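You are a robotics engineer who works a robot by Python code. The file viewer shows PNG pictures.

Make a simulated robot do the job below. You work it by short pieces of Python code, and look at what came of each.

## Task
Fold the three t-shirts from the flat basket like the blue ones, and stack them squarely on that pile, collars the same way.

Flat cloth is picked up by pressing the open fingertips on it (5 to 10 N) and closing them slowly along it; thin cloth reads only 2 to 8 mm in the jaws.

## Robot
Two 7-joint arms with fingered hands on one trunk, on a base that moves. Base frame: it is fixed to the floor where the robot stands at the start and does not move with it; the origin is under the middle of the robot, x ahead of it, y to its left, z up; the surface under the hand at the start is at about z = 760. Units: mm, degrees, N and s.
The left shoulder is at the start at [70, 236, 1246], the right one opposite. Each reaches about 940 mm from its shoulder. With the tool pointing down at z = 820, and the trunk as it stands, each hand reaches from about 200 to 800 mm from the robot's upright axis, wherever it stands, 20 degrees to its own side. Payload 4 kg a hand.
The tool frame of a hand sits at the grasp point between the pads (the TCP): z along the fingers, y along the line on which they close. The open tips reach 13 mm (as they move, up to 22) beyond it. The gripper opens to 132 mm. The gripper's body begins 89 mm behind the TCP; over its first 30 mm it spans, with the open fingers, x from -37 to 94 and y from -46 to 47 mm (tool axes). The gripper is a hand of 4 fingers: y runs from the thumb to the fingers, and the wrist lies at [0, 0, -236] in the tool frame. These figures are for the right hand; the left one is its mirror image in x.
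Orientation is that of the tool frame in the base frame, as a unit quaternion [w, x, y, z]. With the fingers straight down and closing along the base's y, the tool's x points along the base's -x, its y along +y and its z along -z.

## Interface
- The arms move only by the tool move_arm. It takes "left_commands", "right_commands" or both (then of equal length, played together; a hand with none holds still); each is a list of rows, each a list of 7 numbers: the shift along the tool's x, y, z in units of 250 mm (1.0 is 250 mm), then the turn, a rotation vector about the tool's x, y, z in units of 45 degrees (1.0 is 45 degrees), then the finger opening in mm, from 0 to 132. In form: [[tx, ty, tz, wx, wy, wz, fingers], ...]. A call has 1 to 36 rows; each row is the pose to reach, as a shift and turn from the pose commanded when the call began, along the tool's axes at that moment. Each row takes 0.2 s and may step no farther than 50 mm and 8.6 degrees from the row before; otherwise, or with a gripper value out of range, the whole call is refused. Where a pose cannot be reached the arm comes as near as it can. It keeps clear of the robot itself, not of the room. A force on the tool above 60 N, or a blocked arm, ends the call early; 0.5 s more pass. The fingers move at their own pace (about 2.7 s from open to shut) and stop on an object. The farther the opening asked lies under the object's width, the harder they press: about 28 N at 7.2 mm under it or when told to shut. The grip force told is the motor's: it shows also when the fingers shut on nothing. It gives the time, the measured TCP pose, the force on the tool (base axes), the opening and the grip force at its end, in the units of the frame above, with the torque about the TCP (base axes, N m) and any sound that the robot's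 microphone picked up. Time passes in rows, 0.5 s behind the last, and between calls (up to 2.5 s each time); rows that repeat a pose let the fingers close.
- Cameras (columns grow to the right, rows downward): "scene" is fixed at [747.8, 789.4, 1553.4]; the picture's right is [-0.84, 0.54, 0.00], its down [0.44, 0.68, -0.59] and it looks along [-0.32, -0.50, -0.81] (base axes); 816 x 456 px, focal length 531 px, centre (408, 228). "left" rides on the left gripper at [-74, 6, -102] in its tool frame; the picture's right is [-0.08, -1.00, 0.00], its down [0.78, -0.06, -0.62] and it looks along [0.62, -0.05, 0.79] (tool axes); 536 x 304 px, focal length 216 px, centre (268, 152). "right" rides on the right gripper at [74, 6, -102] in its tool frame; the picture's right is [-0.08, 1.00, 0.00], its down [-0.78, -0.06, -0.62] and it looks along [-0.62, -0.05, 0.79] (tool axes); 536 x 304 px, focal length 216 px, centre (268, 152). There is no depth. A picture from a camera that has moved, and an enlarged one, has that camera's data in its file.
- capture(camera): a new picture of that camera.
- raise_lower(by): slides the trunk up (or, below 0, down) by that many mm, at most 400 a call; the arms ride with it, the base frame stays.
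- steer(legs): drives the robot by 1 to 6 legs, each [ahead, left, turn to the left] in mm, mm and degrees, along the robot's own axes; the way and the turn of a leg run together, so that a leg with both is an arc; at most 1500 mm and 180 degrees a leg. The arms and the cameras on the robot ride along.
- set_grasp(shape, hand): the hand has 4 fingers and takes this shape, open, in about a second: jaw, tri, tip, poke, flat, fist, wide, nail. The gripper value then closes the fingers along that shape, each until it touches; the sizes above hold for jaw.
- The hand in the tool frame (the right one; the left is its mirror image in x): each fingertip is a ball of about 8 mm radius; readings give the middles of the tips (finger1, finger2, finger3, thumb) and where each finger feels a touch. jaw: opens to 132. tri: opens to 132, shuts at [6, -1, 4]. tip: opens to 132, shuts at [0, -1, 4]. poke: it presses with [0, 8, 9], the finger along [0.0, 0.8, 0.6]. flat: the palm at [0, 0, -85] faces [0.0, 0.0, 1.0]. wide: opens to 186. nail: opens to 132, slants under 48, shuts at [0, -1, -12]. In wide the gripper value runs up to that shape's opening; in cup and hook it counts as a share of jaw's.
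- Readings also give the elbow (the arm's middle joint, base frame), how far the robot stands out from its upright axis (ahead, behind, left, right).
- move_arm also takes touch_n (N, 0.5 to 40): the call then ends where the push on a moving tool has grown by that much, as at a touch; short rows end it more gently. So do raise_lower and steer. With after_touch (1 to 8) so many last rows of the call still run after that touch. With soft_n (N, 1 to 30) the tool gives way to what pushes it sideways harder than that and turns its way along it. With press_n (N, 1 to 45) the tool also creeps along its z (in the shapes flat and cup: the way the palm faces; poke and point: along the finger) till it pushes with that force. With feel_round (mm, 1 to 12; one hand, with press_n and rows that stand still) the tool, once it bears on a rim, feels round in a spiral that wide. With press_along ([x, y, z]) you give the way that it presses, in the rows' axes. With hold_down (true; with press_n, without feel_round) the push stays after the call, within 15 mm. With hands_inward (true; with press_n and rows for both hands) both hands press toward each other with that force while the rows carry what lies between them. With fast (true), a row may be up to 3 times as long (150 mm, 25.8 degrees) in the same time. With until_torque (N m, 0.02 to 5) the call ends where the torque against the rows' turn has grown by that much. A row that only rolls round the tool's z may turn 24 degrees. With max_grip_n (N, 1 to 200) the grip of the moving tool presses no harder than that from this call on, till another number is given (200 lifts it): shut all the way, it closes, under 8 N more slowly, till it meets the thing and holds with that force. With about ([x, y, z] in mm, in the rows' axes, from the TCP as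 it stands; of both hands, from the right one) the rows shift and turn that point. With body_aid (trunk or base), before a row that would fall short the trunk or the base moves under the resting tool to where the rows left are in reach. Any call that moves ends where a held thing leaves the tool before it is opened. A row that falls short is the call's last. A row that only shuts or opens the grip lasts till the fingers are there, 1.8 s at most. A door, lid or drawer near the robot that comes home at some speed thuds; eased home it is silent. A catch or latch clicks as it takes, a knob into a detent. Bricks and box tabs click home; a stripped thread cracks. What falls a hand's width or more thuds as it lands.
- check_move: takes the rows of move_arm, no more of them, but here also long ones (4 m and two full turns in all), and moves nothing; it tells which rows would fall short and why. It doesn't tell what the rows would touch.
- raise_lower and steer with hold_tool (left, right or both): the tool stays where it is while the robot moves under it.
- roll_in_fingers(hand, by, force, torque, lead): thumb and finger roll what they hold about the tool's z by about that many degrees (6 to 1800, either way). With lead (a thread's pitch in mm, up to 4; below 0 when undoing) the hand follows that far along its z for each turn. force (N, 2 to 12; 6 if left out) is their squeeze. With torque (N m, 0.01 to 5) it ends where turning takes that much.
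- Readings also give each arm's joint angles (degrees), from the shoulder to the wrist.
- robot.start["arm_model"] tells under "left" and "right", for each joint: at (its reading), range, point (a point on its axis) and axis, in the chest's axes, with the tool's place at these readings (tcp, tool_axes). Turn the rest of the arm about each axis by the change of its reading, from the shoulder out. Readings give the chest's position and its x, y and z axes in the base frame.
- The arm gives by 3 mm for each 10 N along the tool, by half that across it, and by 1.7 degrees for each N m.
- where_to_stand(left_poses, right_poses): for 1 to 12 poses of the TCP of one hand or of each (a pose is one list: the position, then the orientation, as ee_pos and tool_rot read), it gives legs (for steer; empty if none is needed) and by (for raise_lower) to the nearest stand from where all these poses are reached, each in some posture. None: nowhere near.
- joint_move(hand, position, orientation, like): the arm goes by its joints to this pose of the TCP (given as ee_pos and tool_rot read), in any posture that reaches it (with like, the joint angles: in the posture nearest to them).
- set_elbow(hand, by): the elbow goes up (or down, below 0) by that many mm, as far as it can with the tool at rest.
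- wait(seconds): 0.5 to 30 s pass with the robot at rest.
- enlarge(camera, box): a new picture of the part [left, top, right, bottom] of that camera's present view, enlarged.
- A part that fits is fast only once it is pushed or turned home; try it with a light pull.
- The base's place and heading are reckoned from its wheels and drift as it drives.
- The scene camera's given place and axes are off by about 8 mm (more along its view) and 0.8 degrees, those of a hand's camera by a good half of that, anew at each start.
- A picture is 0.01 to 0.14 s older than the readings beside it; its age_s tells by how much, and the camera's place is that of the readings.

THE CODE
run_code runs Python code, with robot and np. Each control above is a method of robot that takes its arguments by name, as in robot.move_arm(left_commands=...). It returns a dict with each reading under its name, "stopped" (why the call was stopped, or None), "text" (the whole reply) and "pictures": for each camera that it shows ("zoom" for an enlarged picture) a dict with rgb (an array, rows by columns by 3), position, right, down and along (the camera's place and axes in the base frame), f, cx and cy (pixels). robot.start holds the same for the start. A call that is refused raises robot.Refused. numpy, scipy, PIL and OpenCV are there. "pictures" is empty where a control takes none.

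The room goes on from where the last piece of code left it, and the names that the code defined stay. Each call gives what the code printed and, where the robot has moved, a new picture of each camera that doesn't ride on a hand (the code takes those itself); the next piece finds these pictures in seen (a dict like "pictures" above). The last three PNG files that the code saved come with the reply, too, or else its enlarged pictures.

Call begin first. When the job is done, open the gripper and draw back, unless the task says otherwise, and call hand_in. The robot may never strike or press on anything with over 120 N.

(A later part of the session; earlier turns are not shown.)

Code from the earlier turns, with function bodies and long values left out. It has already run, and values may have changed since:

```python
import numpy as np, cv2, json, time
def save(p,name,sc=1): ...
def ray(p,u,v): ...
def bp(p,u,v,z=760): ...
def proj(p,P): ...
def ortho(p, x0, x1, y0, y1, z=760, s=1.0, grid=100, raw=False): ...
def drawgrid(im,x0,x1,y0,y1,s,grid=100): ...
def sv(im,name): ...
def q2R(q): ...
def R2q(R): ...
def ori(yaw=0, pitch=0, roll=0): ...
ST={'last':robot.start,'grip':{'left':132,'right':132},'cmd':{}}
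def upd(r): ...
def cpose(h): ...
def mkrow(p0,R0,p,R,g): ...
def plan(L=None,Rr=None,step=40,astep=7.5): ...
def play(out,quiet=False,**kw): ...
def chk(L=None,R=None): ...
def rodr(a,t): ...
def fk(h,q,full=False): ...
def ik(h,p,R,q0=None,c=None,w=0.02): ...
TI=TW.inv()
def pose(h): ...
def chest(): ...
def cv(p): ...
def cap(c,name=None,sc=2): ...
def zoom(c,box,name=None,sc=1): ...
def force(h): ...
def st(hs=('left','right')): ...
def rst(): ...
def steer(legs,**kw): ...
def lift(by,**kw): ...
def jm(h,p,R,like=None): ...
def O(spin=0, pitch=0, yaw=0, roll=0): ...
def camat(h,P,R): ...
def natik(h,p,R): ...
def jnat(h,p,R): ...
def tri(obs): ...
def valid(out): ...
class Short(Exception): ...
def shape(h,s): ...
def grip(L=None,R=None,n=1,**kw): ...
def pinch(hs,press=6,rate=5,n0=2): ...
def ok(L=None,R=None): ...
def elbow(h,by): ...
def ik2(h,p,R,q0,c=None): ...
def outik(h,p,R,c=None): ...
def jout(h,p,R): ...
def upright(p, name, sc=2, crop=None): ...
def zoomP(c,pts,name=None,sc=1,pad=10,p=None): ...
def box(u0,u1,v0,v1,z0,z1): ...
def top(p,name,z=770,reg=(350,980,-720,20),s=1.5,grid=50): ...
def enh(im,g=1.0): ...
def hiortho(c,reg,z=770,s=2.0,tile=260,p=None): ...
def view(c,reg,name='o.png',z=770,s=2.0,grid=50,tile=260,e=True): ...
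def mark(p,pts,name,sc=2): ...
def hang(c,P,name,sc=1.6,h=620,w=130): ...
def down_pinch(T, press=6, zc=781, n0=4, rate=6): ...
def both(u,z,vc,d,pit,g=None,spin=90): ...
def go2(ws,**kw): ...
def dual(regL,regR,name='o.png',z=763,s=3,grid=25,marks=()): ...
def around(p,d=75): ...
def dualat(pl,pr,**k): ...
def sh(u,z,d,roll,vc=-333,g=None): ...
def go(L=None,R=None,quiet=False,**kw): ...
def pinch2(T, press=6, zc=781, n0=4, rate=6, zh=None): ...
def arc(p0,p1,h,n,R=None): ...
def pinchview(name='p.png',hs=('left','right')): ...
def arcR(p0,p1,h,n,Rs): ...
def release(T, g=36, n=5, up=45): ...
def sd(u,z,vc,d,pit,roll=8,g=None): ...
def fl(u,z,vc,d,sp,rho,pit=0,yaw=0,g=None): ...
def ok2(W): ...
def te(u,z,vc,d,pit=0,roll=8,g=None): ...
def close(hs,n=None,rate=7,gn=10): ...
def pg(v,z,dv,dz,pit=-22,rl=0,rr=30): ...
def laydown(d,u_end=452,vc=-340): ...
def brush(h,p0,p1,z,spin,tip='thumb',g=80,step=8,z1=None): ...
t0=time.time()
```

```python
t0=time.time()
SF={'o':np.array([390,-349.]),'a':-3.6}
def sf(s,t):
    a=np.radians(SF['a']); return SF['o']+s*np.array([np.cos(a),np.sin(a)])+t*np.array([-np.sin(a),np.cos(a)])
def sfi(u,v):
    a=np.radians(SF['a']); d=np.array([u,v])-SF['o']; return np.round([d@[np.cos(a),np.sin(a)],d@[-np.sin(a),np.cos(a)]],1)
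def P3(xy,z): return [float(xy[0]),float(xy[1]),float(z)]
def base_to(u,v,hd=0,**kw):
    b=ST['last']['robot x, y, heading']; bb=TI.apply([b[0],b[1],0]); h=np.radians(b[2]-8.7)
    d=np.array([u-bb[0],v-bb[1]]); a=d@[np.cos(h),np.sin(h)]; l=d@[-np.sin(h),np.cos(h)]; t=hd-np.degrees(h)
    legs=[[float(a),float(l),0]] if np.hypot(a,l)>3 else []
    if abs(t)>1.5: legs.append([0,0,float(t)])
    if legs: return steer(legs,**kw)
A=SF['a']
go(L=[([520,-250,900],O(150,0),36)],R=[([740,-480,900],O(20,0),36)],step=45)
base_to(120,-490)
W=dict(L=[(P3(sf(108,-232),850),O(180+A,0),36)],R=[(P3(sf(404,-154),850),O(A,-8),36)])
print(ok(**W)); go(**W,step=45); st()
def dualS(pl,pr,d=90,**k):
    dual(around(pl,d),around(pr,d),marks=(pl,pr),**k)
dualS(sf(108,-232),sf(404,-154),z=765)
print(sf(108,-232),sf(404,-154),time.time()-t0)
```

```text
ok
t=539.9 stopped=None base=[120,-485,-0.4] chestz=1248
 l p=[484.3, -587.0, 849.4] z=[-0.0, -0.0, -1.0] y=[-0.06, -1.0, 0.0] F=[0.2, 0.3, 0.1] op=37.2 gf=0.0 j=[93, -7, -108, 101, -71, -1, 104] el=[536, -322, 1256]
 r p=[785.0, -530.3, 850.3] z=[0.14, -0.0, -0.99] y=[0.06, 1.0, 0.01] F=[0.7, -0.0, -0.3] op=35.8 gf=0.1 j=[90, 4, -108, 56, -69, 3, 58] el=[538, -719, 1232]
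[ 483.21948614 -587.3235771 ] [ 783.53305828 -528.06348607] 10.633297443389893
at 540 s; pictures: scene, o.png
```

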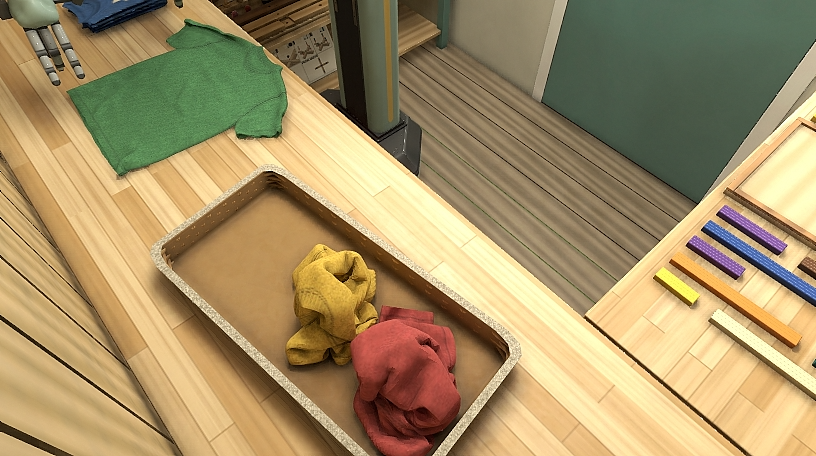

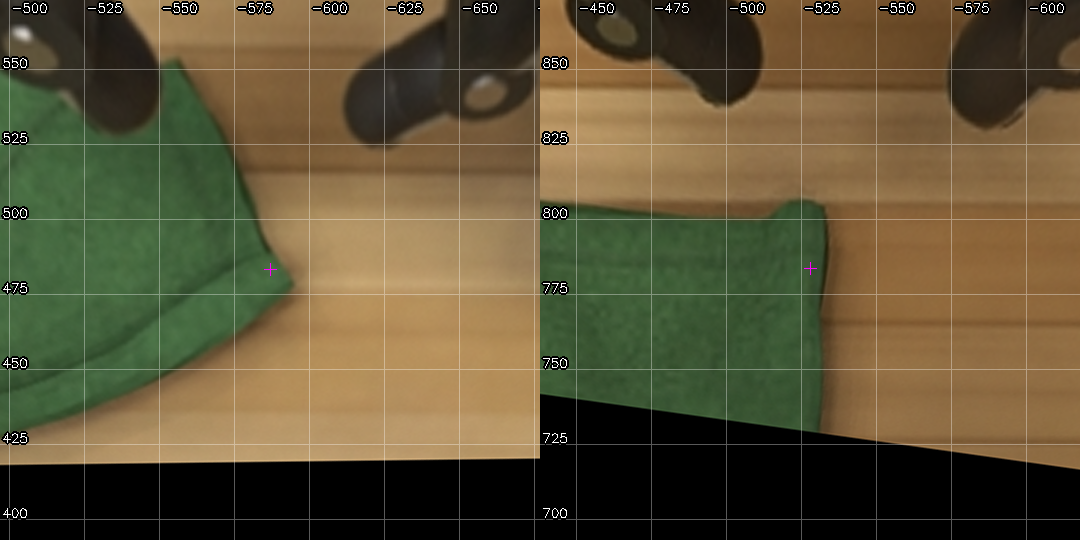

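```python
t0=time.time()
def side_fold(sg,sl,hm,fold=86,zs_=790,ks=11,kh=4):
    # sg=-1: right side, +1: left side; sl,hm=(s,t) of the open TCP at sleeve and hem
    A=SF['a']; near,far=('left','right') if sg<0 else ('right','left')
    sp={'left':180+A,'right':A}; lat=sf(0,1)-sf(0,0); shf=-sg*15*lat
    pinch2({near:(sf(*sl),O(sp[near],0),36,shf),far:(sf(*hm),O(sp[far],-8),36,shf)},zh=815)
    pn=pose(near)[0]; pf=pose(far)[0]; sn,tn=sfi(*pn[:2]); s_f,tf=sfi(*pf[:2])
    en=2*sg*(fold+ks)-tn; ef=2*sg*(fold+kh)-tf
    AN=arcR(pn,P3(sf(sn-1,en),zs_),abs(en-tn)*.36,12,[O(sp[near],0,0,roll=sg*a) for a in(6,12,18,22,25)])
    AF=arcR(pf,P3(sf(s_f+1,ef),787),abs(ef-tf)*.37,12,[O(sp[far],-a) for a in(10,13,16,18)])
    W={('L' if near=='left' else 'R'):AN,('L' if far=='left' else 'R'):AF}
    global LASTW; LASTW=W
    go(**W); st()
side_fold(-1,(108,-226),(404,-154))
zs=zoomP('scene',box(380,840,-600,-100,760,780),'z.png',1.4)
dual((380,620,-520,-260),(660,900,-520,-260),s=2.0,z=770,grid=25,marks=[sf(s,-86) for s in(20,60,100,150,200,300,350,400)])
print(time.time()-t0)
```

```text
left pinched at [ 484.  -565.5  775.4] op 0.0 F [-0.4  1.3  4.3]
right pinched at [ 788.4 -514.2  775.1] op 9.4 F [-1.3 -2.4  8.4]
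t=549.0 stopped=None base=[120,-485,-0.4] chestz=1254
 l p=[496.0, -339.5, 785.5] z=[0.0, -0.43, -0.9] y=[-0.05, -0.9, 0.43] F=[0.2, 0.4, -0.6] op=0.0 gf=9.6 j=[84, 56, -122, 122, -37, -9, 52] el=[409, 19, 1214]
 r p=[796.0, -412.3, 782.5] z=[0.31, 0.0, -0.95] y=[0.06, 1.0, 0.02] F=[0.5, 0.5, 1.3] op=6.8 gf=3.9 j=[78, -15, -112, 36, -59, -7, 58] el=[510, -607, 1177]
70.40138721466064
at 549 s; pictures: scene, z.png, o.png
```

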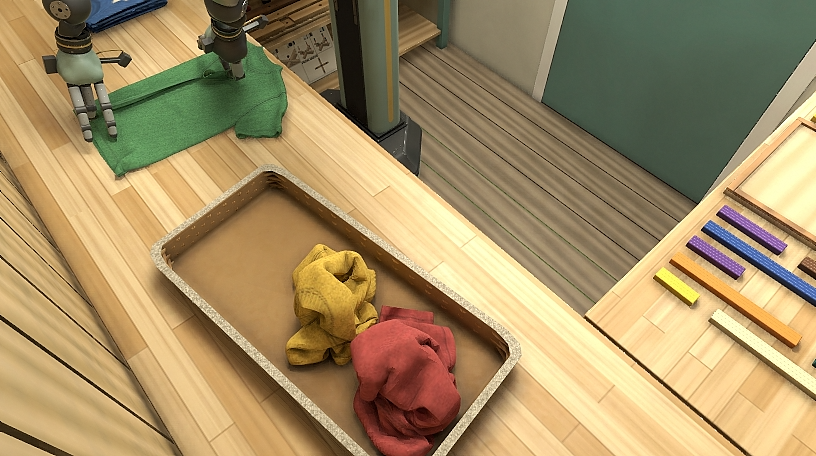

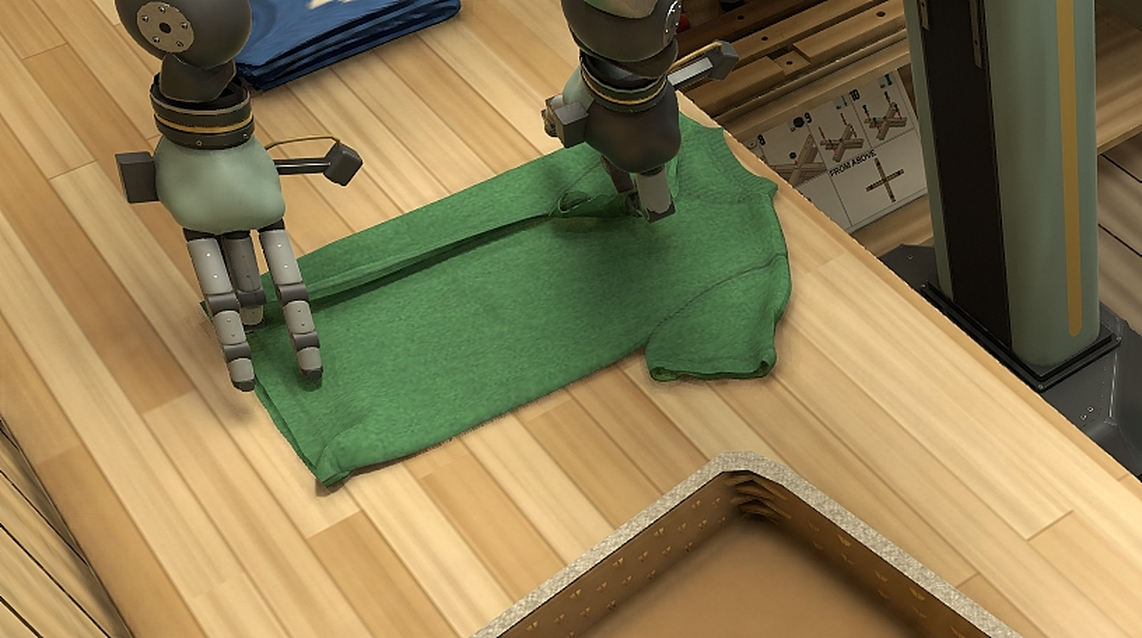

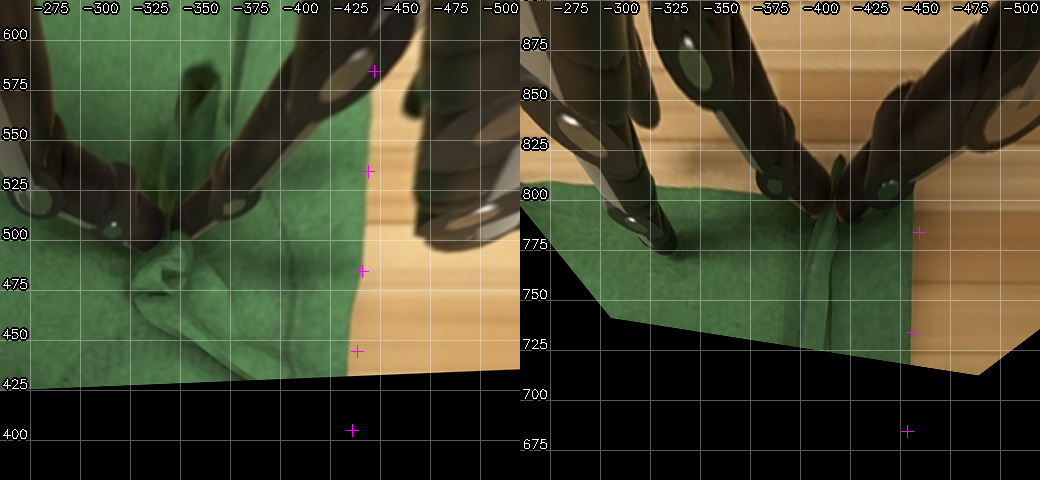

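```python
t0=time.time()
def side_release(sg,zn=786,zf=787,sw=38):
    A=SF['a']; near,far=('left','right') if sg<0 else ('right','left')
    sp={'left':180+A,'right':A}; d=np.r_[-sg*(sf(0,1)-sf(0,0)),0]
    pn=cpose(near)[0].copy(); pf=cpose(far)[0].copy(); pn[2]=zn; pf[2]=zf
    Rn=lambda r:O(sp[near],0,0,roll=sg*r); Rf=O(sp[far],-18)
    N=[(pn+d*3+[0,0,2],Rn(20),8),(pn+d*6+[0,0,2],Rn(14),16),(pn+d*9+[0,0,1],Rn(8),24),(pn+d*12,Rn(3),28),(pn+d*12,Rn(0),28)]
    F=[(pf+d*3,Rf,8),(pf+d*6,Rf,16),(pf+d*9,Rf,24),(pf+d*12,Rf,28),(pf+d*12,Rf,28)]
    for i in range(1,5): N.append((pn+d*(12+sw*i/4),Rn(0),28)); F.append((pf+d*(12+sw*.6*i/4),Rf,28))
    for i in range(1,4): N.append((pn+d*(14+sw)+[0,0,18*i],Rn(0),36)); F.append((pf+d*(14+sw*.6)+[0,0,18*i],Rf,36))
    go(**{('L' if near=='left' else 'R'):N,('L' if far=='left' else 'R'):F},check=False)
side_release(-1)
dual((380,620,-500,-240),(660,900,-520,-260),s=2.0,z=770,grid=25,marks=[sf(s,-86) for s in(20,60,100,150,200,300,350,400)],name='o1.png')
A=SF['a']
go(L=[([640,-250,930],O(180,0),36)],R=[([600,-560,930],O(0,0),36)],step=45)
zs=zoomP('scene',box(380,840,-600,-100,760,780),'z.png',1.4)
base_to(120,-250)
W=dict(R=[(P3(sf(128,230),850),O(A,0),36)],L=[(P3(sf(402,152),850),O(180+A,-8),36)])
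print(ok(**W)); go(**W,step=45); st()
dualS(sf(402,152),sf(128,230),z=765)
print(time.time()-t0)
```

```text
ok
t=563.5 stopped=None base=[125,-253,-0.4] chestz=1257
 l p=[801.5, -222.4, 848.0] z=[0.14, 0.01, -0.99] y=[-0.06, -1.0, -0.01] F=[-0.4, -0.9, 0.2] op=34.3 gf=0.1 j=[95, -3, -128, 53, -57, 18, 59] el=[543, -62, 1270]
 r p=[533.4, -128.3, 850.8] z=[0.0, -0.0, -1.0] y=[0.06, 1.0, -0.0] F=[-0.6, 0.1, -1.1] op=35.3 gf=0.2 j=[92, -11, -110, 87, -70, 3, 102] el=[528, -393, 1260]
70.5164737701416
at 564 s; pictures: scene, o1.png, z.png, o.png
```

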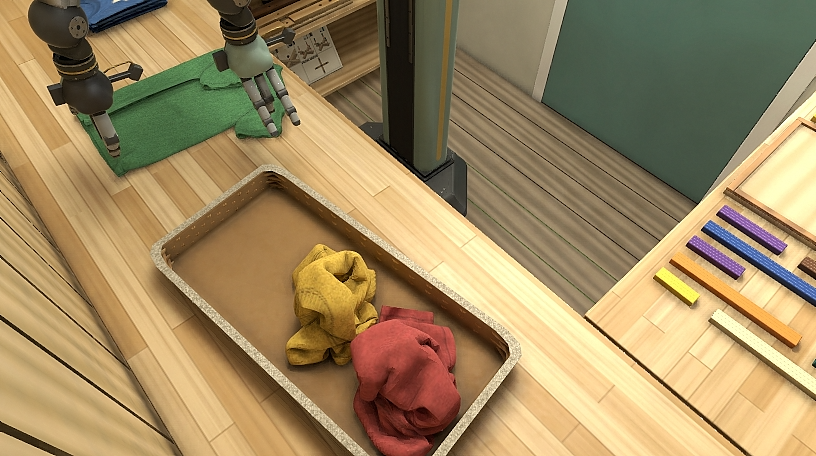

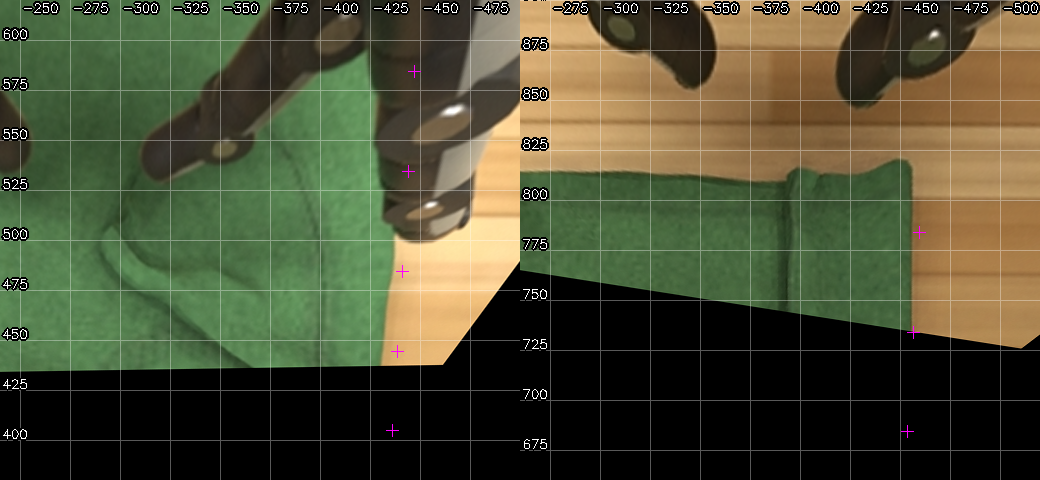

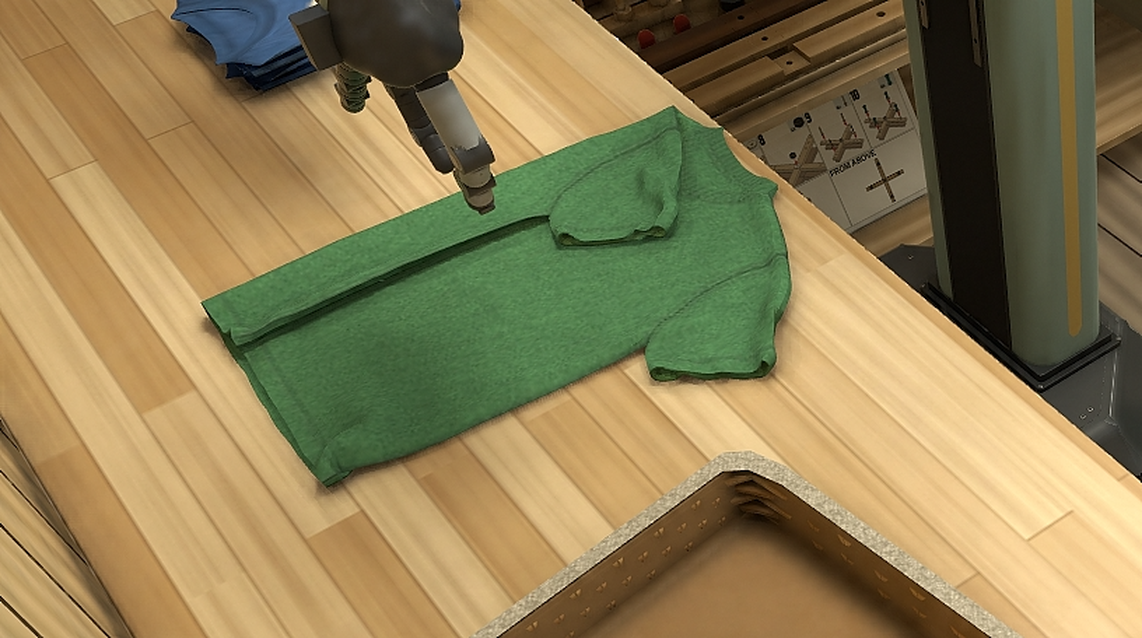

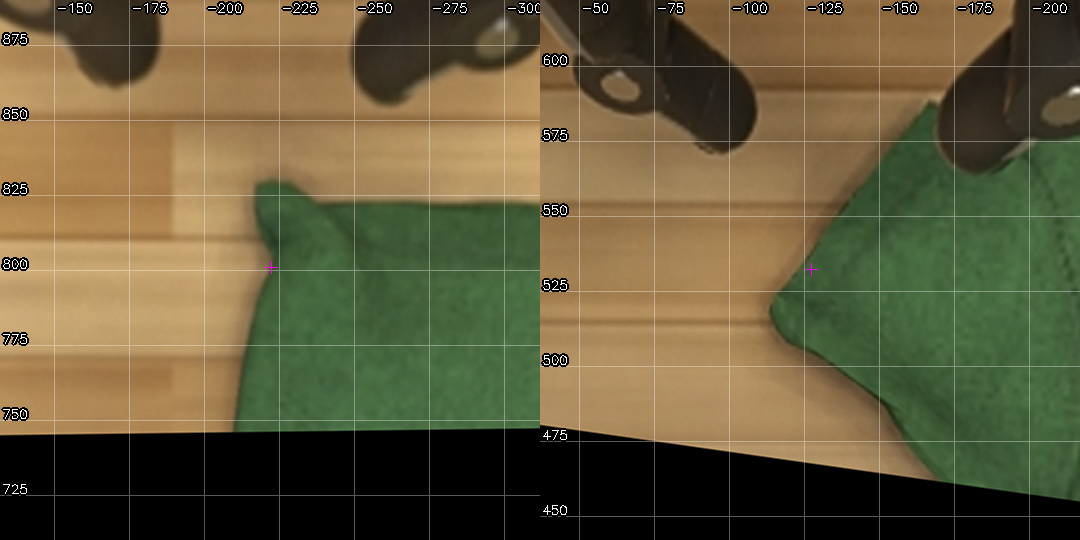

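```python
t0=time.time()
side_fold(1,(118,231),(402,149),fold=87,zs_=794)
MK=[sf(s,t) for s in(20,60,100,150,200,300,350,400) for t in(-86,86)]
dual((660,900,-500,-240),(380,620,-490,-230),s=2.0,z=770,grid=25,marks=MK)
zs=zoomP('scene',box(380,840,-600,-100,760,780),'z.png',1.4)
print(time.time()-t0)
```

```text
right pinched at [ 521.6 -141.4  775.5] op 0.0 F [-1.7 -1.5  4.6]
left pinched at [ 800.6 -241.4  774.3] op 0.1 F [ 1.7 -0.5  4.6]
Traceback (most recent call last):
  File "code95", line 3, in <module>
    side_fold(1,(118,231),(402,149),fold=87,zs_=794)
    ~~~~~~~~~^^^^^^^^^^^^^^^^^^^^^^^^^^^^^^^^^^^^^^^
  File "code93", line 14, in side_fold
    go(**W); st()
    ~~^^^^^
  File "code47", line 4, in go
    r=_go(L=L,R=R,quiet=quiet,**kw)
  File "code10", line 8, in go
    raise Short(r['text'].split('\n')[0][:400]+' || '+' '.join(l[:400] for l in r['text'].split('\n')[1:] if 'fall short' in l))
Short: right hand would fall short: row 1 (row 1: the arm would meet the other arm; short by 23.0 mm and 6.0 degrees; another posture of the arm reaches the last pose; with body_aid the robot looks for a place from which the rows are in reach) ||
at 569 s; pictures: scene
```

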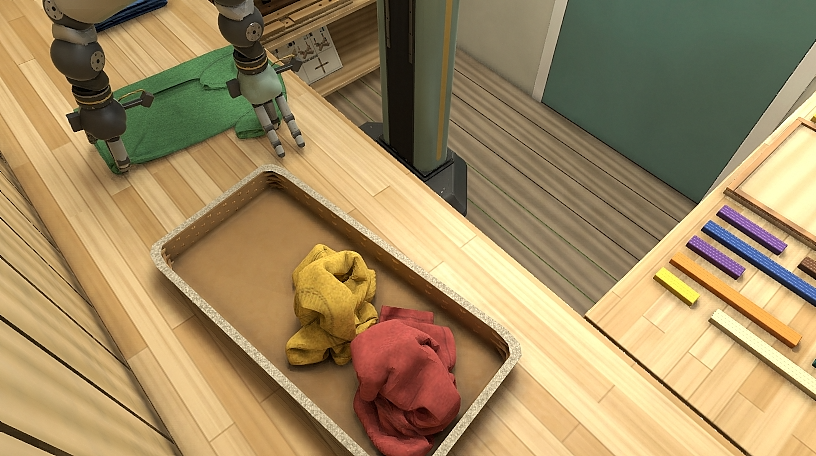

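```python
t0=time.time(); st()
pn=pose('right')[0]; pf=pose('left')[0]; A=SF['a']
W={'R':[(pn+[0,-1,2],O(A,0,0,roll=7)),(pn+[0,-2,5],O(A,0,0,roll=14))]+[(p,O(A,0,0,roll=min(25,20+3*i))) for i,(p,_) in enumerate(LASTW['R'])],
   'L':[(pf+[0,0,2],O(180+A,-12)),(pf+[0,0,4],O(180+A,-16))]+[(p,O(180+A,-18)) for p,_ in LASTW['L']]}
print(ok(**W))
go(**W); st()
MK=[sf(s,t) for s in(20,60,100,150,200,300,350,400) for t in(-86,86)]
dual((660,900,-500,-240),(380,620,-490,-230),s=2.0,z=770,grid=25,marks=MK)
zs=zoomP('scene',box(380,840,-600,-100,760,780),'z.png',1.4)
print(time.time()-t0)
```

```text
t=568.8 stopped=None base=[125,-253,-0.4] chestz=1256
 l p=[800.6, -241.4, 774.3] z=[0.14, 0.0, -0.99] y=[-0.06, -1.0, -0.01] F=[1.7, -0.5, 4.6] op=0.1 gf=10.1 j=[83, -10, -128, 36, -56, 17, 53] el=[528, -104, 1196]
 r p=[521.6, -141.4, 775.5] z=[0.0, -0.0, -1.0] y=[0.06, 1.0, -0.0] F=[-1.7, -1.5, 4.6] op=0.0 gf=10.0 j=[86, -12, -116, 84, -64, -2, 100] el=[520, -394, 1215]
ok
t=573.3 stopped=None base=[125,-253,-0.4] chestz=1258
 l p=[796.4, -326.1, 785.5] z=[0.3, -0.0, -0.95] y=[-0.06, -1.0, -0.02] F=[-0.0, 0.6, 0.6] op=0.1 gf=4.6 j=[82, -15, -123, 40, -55, 2, 60] el=[516, -138, 1196]
 r p=[507.3, -373.9, 792.5] z=[0.0, 0.42, -0.91] y=[0.07, 0.91, 0.42] F=[-0.0, -0.1, 0.6] op=0.0 gf=10.3 j=[62, 54, -91, 119, -54, -13, 58] el=[391, -755, 1149]
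55.05921196937561
at 573 s; pictures: scene, o.png, z.png
```

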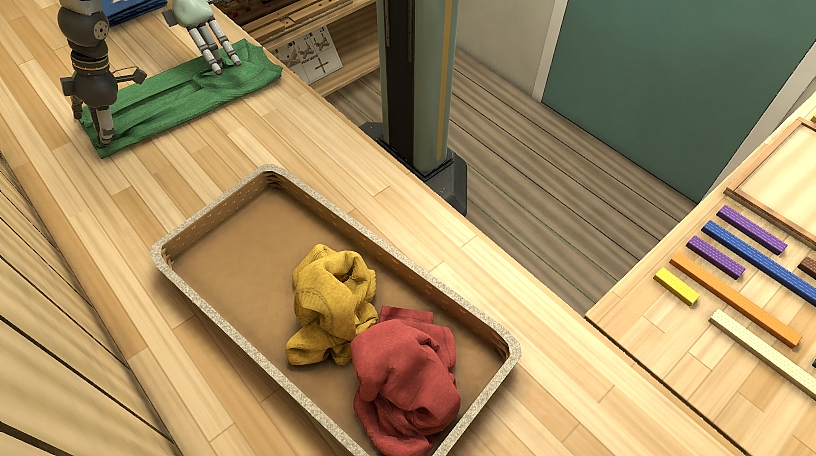

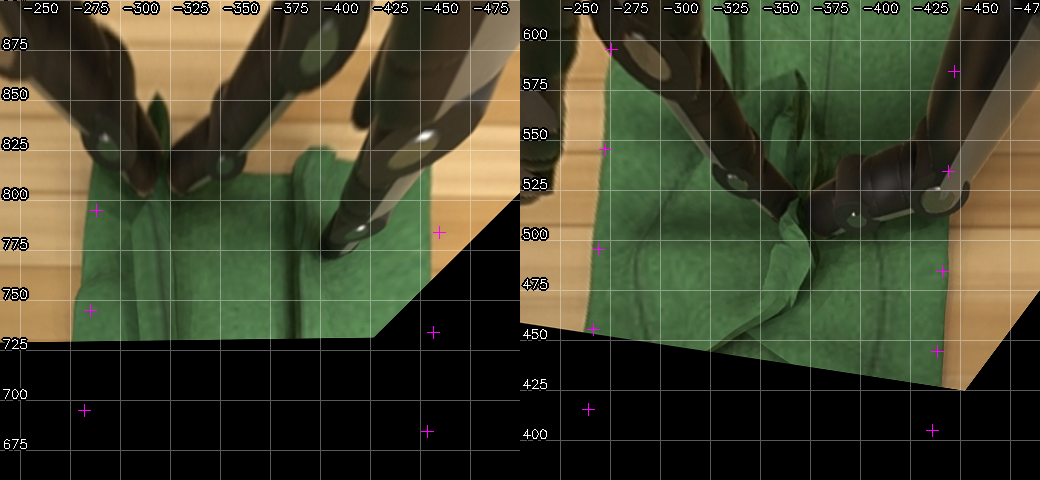

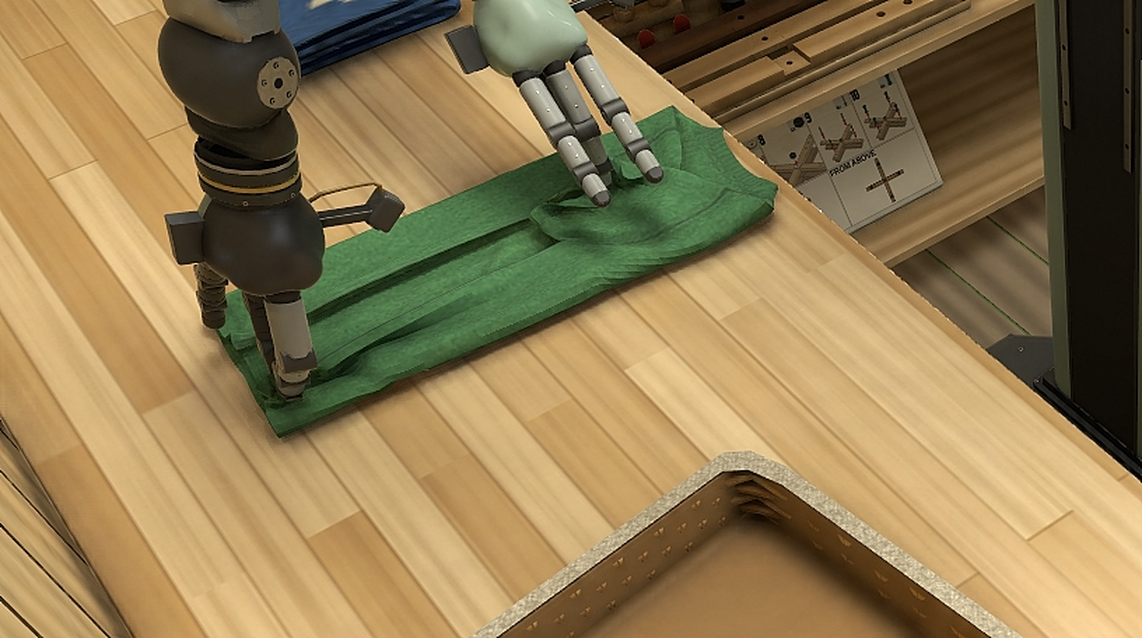

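```python
t0=time.time()
go(L=[(cpose('left')[0]+[0,-9,0],None)],R=[(cpose('right')[0]+[0,-8,0],None)])
side_release(1,zn=790,zf=787)
go(L=[([760,-130,930],O(130,0),100)],R=[([470,-365,880],O(0,0),132)],step=45)
view('right',(390,640,-480,-230),s=3,z=772,grid=25,tile=300)
zs=zoomP('scene',box(380,840,-600,-100,760,780),'z.png',1.4)
print(time.time()-t0)
```

```text
67.81904673576355
at 584 s; pictures: scene, o.png, z.png
```

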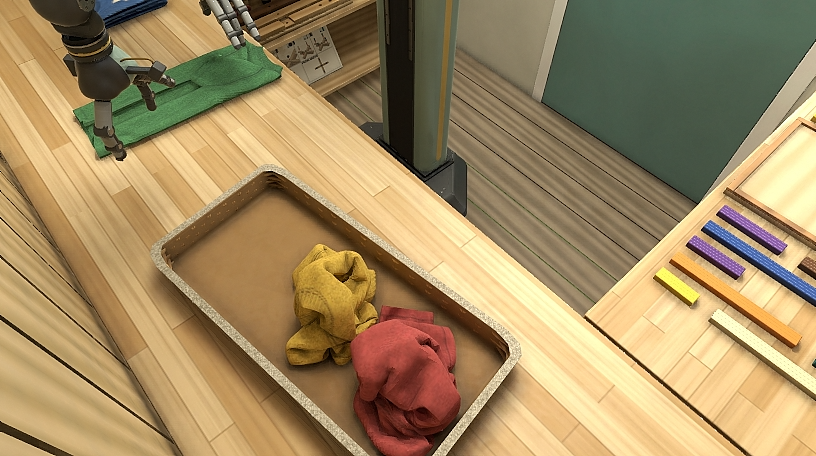

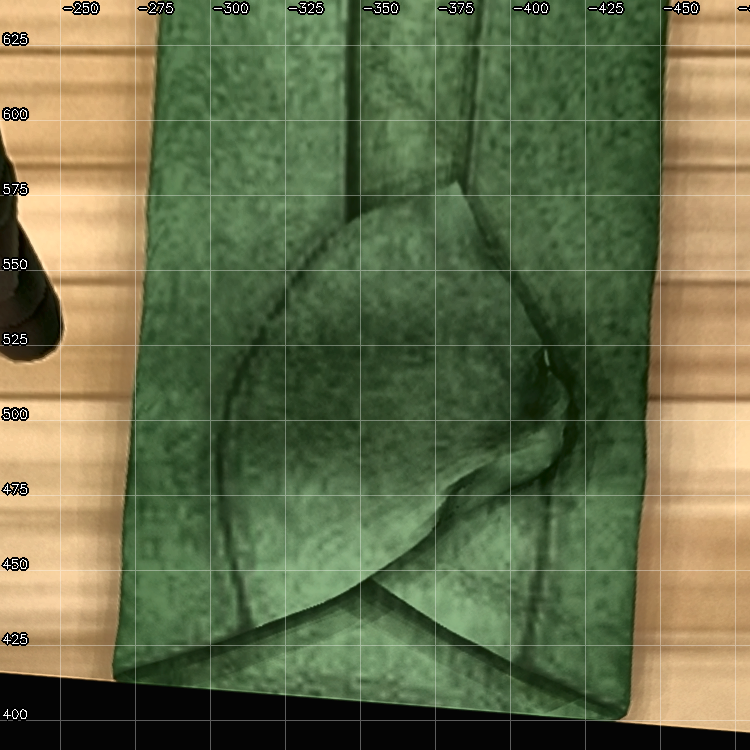

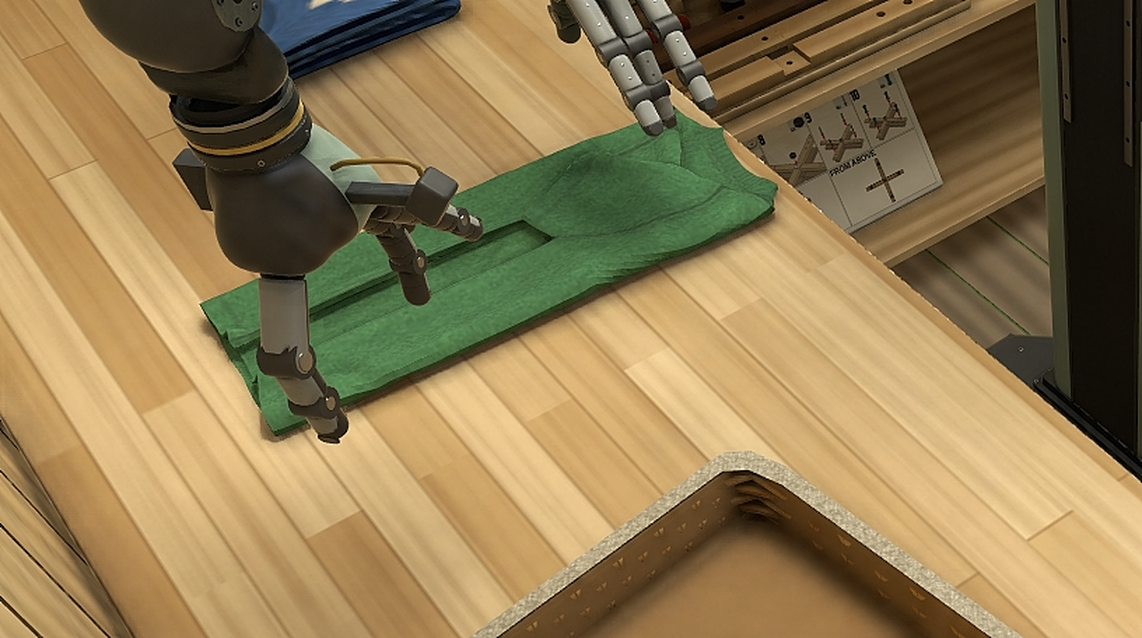

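```python
t0=time.time(); A=SF['a']
def tS(s,z,d=132,pit=0,roll=8,g=None,t0=0):
    A=SF['a']
    return (P3(sf(s,t0+d/2),z),O(90,pit,A,roll=-roll),g),(P3(sf(s,t0-d/2),z),O(90,pit,A,roll=roll),g)
go(L=[([700,-200,900],O(90,0),36)],R=[([640,-400,900],O(60,0),36)],step=45)
base_to(215,-370)
W=[tS(420,850,pit=10,g=36)]
print(ok2(W),ok2(W+[tS(420,775,pit=10)])); go2(W,step=45); st()
dualS(sf(420,66),sf(420,-66),z=768,d=80)
print(time.time()-t0)
```

```text
ok ok
t=589.6 stopped=None base=[211,-367,-0.5] chestz=1273
 l p=[813.3, -309.1, 850.7] z=[-0.18, -0.13, -0.98] y=[-0.98, 0.06, 0.17] F=[0.1, -0.1, -0.1] op=35.8 gf=0.1 j=[92, 6, -124, 57, -62, 32, -36] el=[629, -126, 1271]
 r p=[804.1, -439.1, 851.4] z=[-0.16, 0.15, -0.98] y=[-0.98, 0.06, 0.17] F=[-0.3, 0.0, -0.5] op=36.6 gf=0.1 j=[94, 9, -123, 64, -59, 29, -27] el=[628, -635, 1278]
9.459590196609497
at 590 s; pictures: scene, o.png
```

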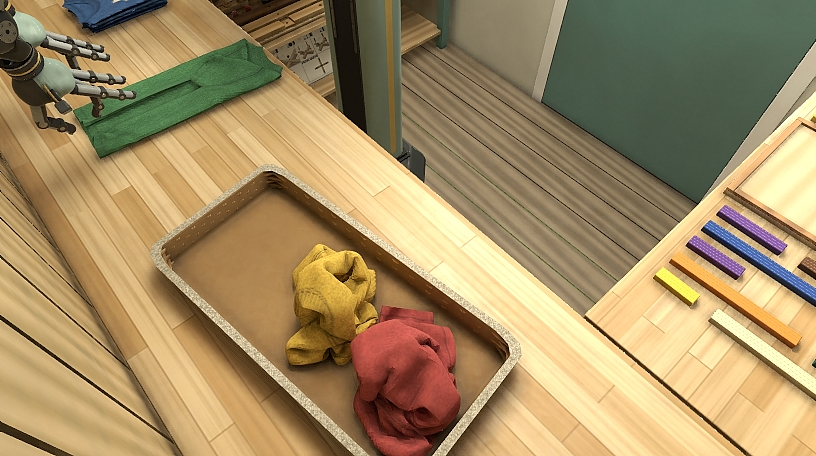

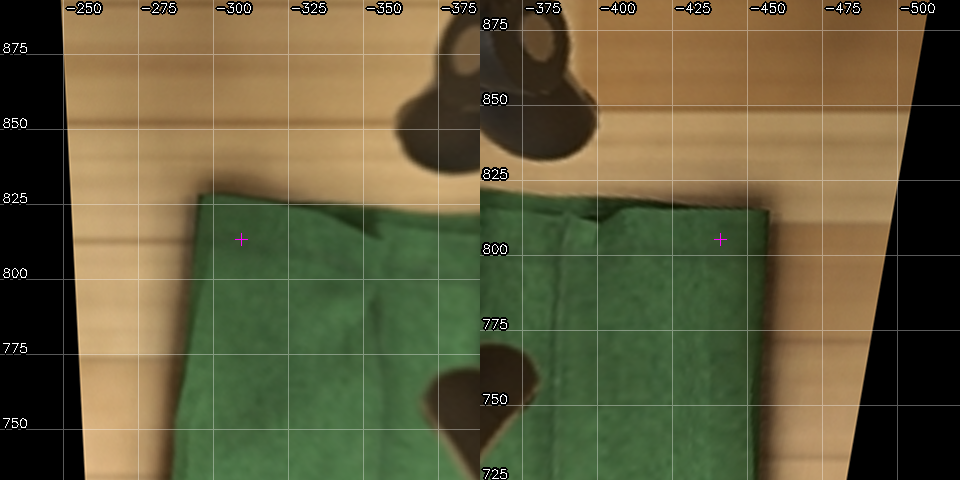

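```python
t0=time.time(); A=SF['a']; ax=sf(1,0)-sf(0,0)
pinch2({'left':(sf(428,62),O(90,10,A,roll=-10),36,-15*ax),'right':(sf(425,-62),O(90,10,A,roll=10),36,-15*ax)},zh=815,zc=783)
pinchview()
go2([tS(409,800,124,10,10),tS(392,845,124,5,10)],step=15); st()
zs=zoomP('scene',box(600,860,-500,-250,760,860),'z.png',1.3)
print(time.time()-t0)
```

```text
left pinched at [ 805.7 -315.3  775.4] op 8.7 F [1.6 0.2 5.1]
right pinched at [ 795.2 -433.9  775.6] op 9.6 F [1.7 0.  6.1]
t=597.6 stopped=None base=[211,-367,-0.5] chestz=1273
 l p=[783.6, -315.0, 843.3] z=[-0.1, -0.16, -0.98] y=[-0.99, 0.06, 0.1] F=[-0.0, 0.6, 0.7] op=3.6 gf=4.4 j=[92, 15, -118, 74, -58, 18, -30] el=[624, -76, 1269]
 r p=[774.1, -435.3, 842.1] z=[-0.08, 0.18, -0.98] y=[-0.99, 0.06, 0.09] F=[-0.4, -0.7, 0.2] op=6.9 gf=4.5 j=[93, 17, -118, 79, -56, 16, -22] el=[617, -685, 1275]
64.77662229537964
at 598 s; pictures: scene, p.png, z.png
```

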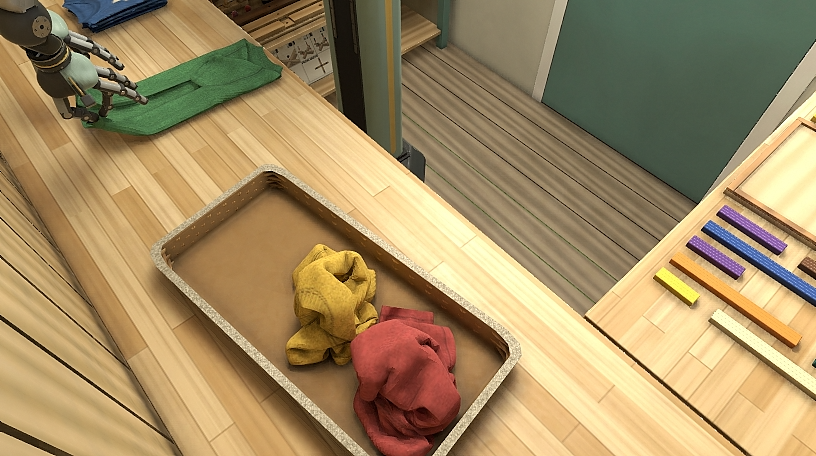

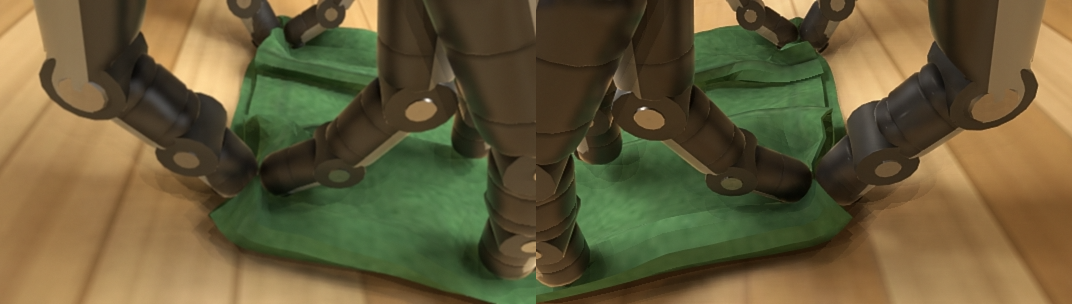

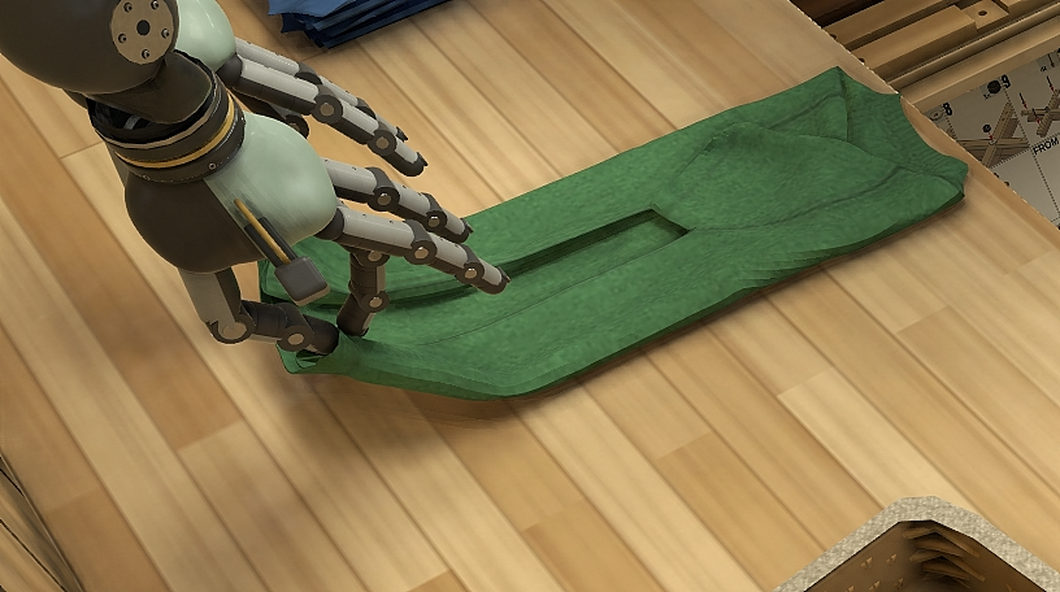

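```python
t0=time.time()
go2([tS(335,895,126,0,10),tS(270,910,126,0,10)],step=20)
steer([[-125,8,0]]); st()
go2([tS(90,875,126,0,10),tS(48,825,126,0,10),tS(38,803,126,0,10)],step=18); st()
zs=zoomP('scene',box(380,640,-480,-240,760,820),'z.png',1.4)
dual((360,640,-400,-200),(360,640,-500,-300),s=2.2,z=775,grid=25)
pinchview()
print(time.time()-t0)
```

```text
t=601.6 stopped=None base=[86,-363,-0.5] chestz=1277
 l p=[538.0, -296.2, 909.5] z=[-0.01, -0.17, -0.98] y=[-1.0, 0.06, 0.0] F=[0.8, -0.2, -0.8] op=4.1 gf=4.4 j=[98, 30, -111, 113, -62, 2, -11] el=[474, 19, 1308]
 r p=[530.1, -421.0, 908.1] z=[0.01, 0.18, -0.98] y=[-1.0, 0.06, 0.0] F=[0.7, -0.1, 0.1] op=6.9 gf=4.0 j=[99, 28, -112, 115, -60, 0, -2] el=[469, -737, 1316]
t=604.2 stopped=None base=[87,-363,-0.5] chestz=1277
 l p=[432.7, -287.5, 803.0] z=[-0.01, -0.17, -0.98] y=[-1.0, 0.06, 0.0] F=[0.5, -0.1, 0.5] op=3.8 gf=4.3 j=[84, 30, -119, 122, -54, -20, -8] el=[467, 21, 1231]
 r p=[425.8, -415.7, 802.8] z=[0.01, 0.18, -0.98] y=[-1.0, 0.06, 0.0] F=[-0.5, 0.7, 0.7] op=6.9 gf=5.0 j=[86, 25, -121, 123, -53, -21, 3] el=[480, -719, 1235]
71.18744778633118
at 604 s; pictures: scene, z.png, o.png, p.png
```

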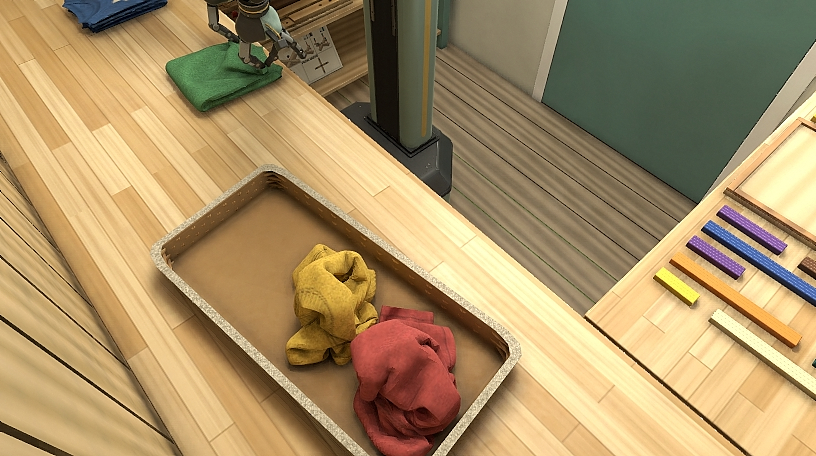

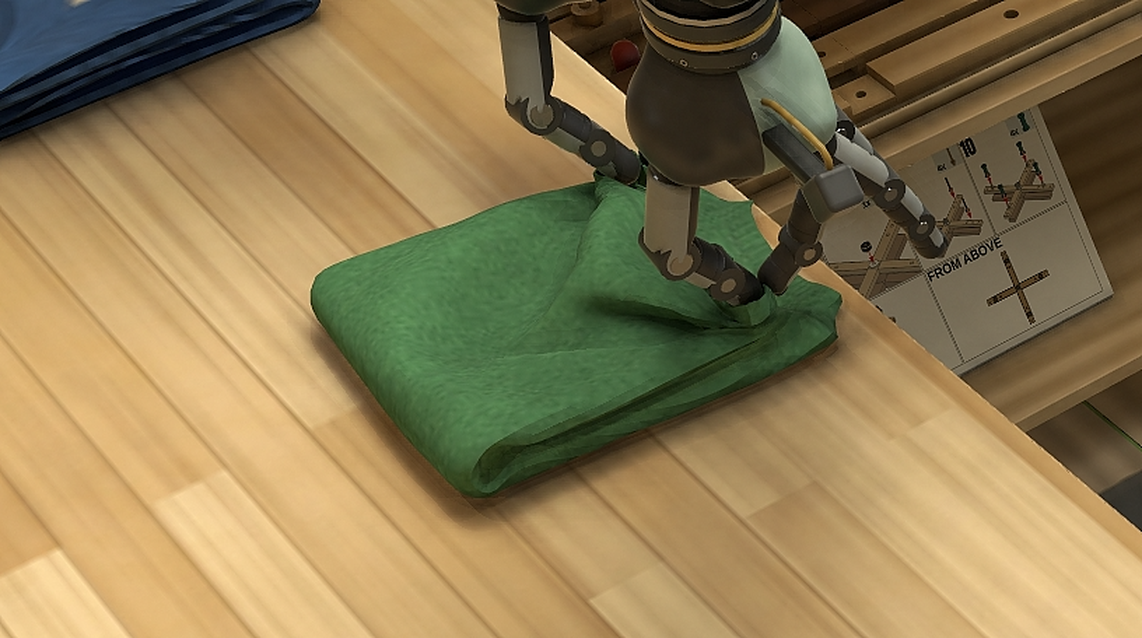

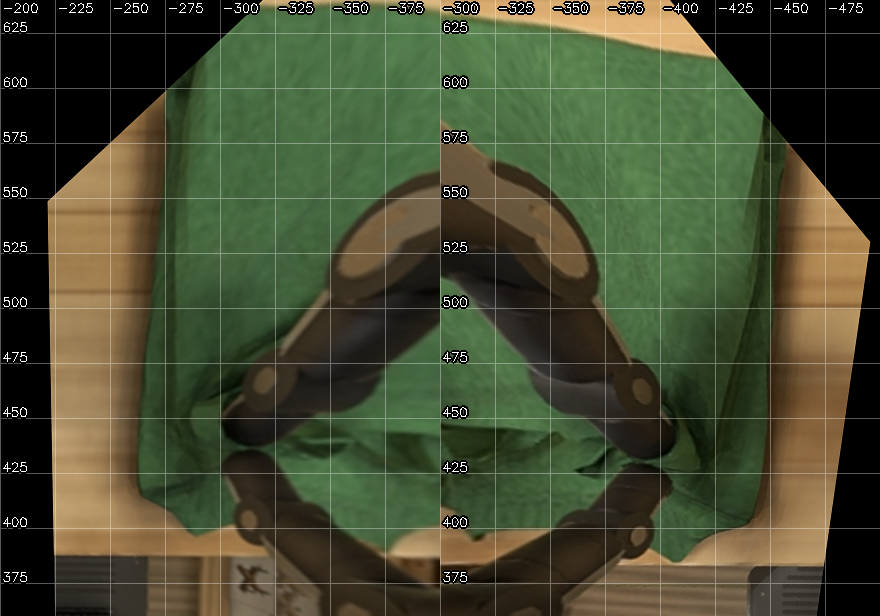

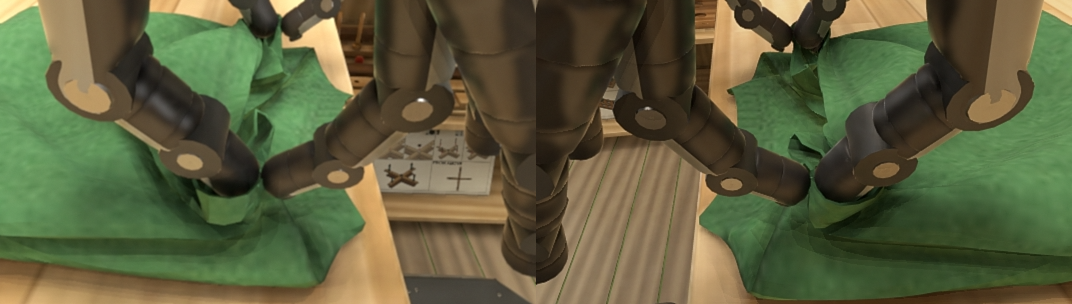

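```python
t0=time.time()
for n,(x,y,z) in dict(foldL=(473,470,772),foldR=(311,295,775),shL=(838,340,764),tipL=(841,295,764),tipR=(752,201,764)).items():
    P=bp(zs,x/1.4,y/1.4,z); print(n,np.round(P),sfi(*P[:2]))
W=[tS(34,797,128,0,10)]
go2(W)
W=[tS(31,797,128,0,10,8),tS(28,797,128,0,10,16),tS(25,797,128,0,10,24),tS(22,796,128,0,10,30),tS(22,796,128,0,10,30)]+[tS(22-9*i,795-i*1.5,128,0,10,30) for i in range(1,6)]+[tS(-25,790+20*i,128,0,10,36) for i in range(1,4)]
go2(W,check=False)
go(L=[([480,-150,880],O(90,0),120)],R=[([480,-400,900],O(50,0),120),([470,-355,880],O(0,0),132)][1:],step=45); st()
zs=zoomP('scene',box(380,640,-480,-240,760,820),'z.png',1.4)
view('right',(380,640,-480,-230),s=3,z=778,grid=25,tile=300)
upright(zoomP('left',box(380,640,-450,-260,760,790)),'left.png',1.7)
print(time.time()-t0)
```

```text
foldL [ 605. -306.  772.] [212.1  56.8]
foldR [ 604. -477.  775.] [ 221.3 -114.5]
shL [ 414. -282.  764.] [19.9 68.8]
tipL [ 393. -311.  764.] [ 0.4 37.8]
tipR [ 384. -411.  764.] [ -1.9 -62.1]
t=611.8 stopped=None base=[87,-363,-0.5] chestz=1278
 l p=[481.7, -149.6, 880.2] z=[-0.0, -0.0, -1.0] y=[-1.0, -0.0, 0.0] F=[-0.5, -0.3, -0.5] op=119.2 gf=0.1 j=[100, 46, -120, 127, -67, -8, -12] el=[419, 103, 1307]
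 r p=[471.3, -354.7, 879.2] z=[-0.0, 0.0, -1.0] y=[0.0, 1.0, 0.0] F=[0.2, -0.2, 0.0] op=131.5 gf=0.0 j=[93, 8, -109, 111, -72, -4, 102] el=[501, -619, 1287]
46.35588884353638
at 612 s; pictures: scene, z.png, o.png, left.png
```

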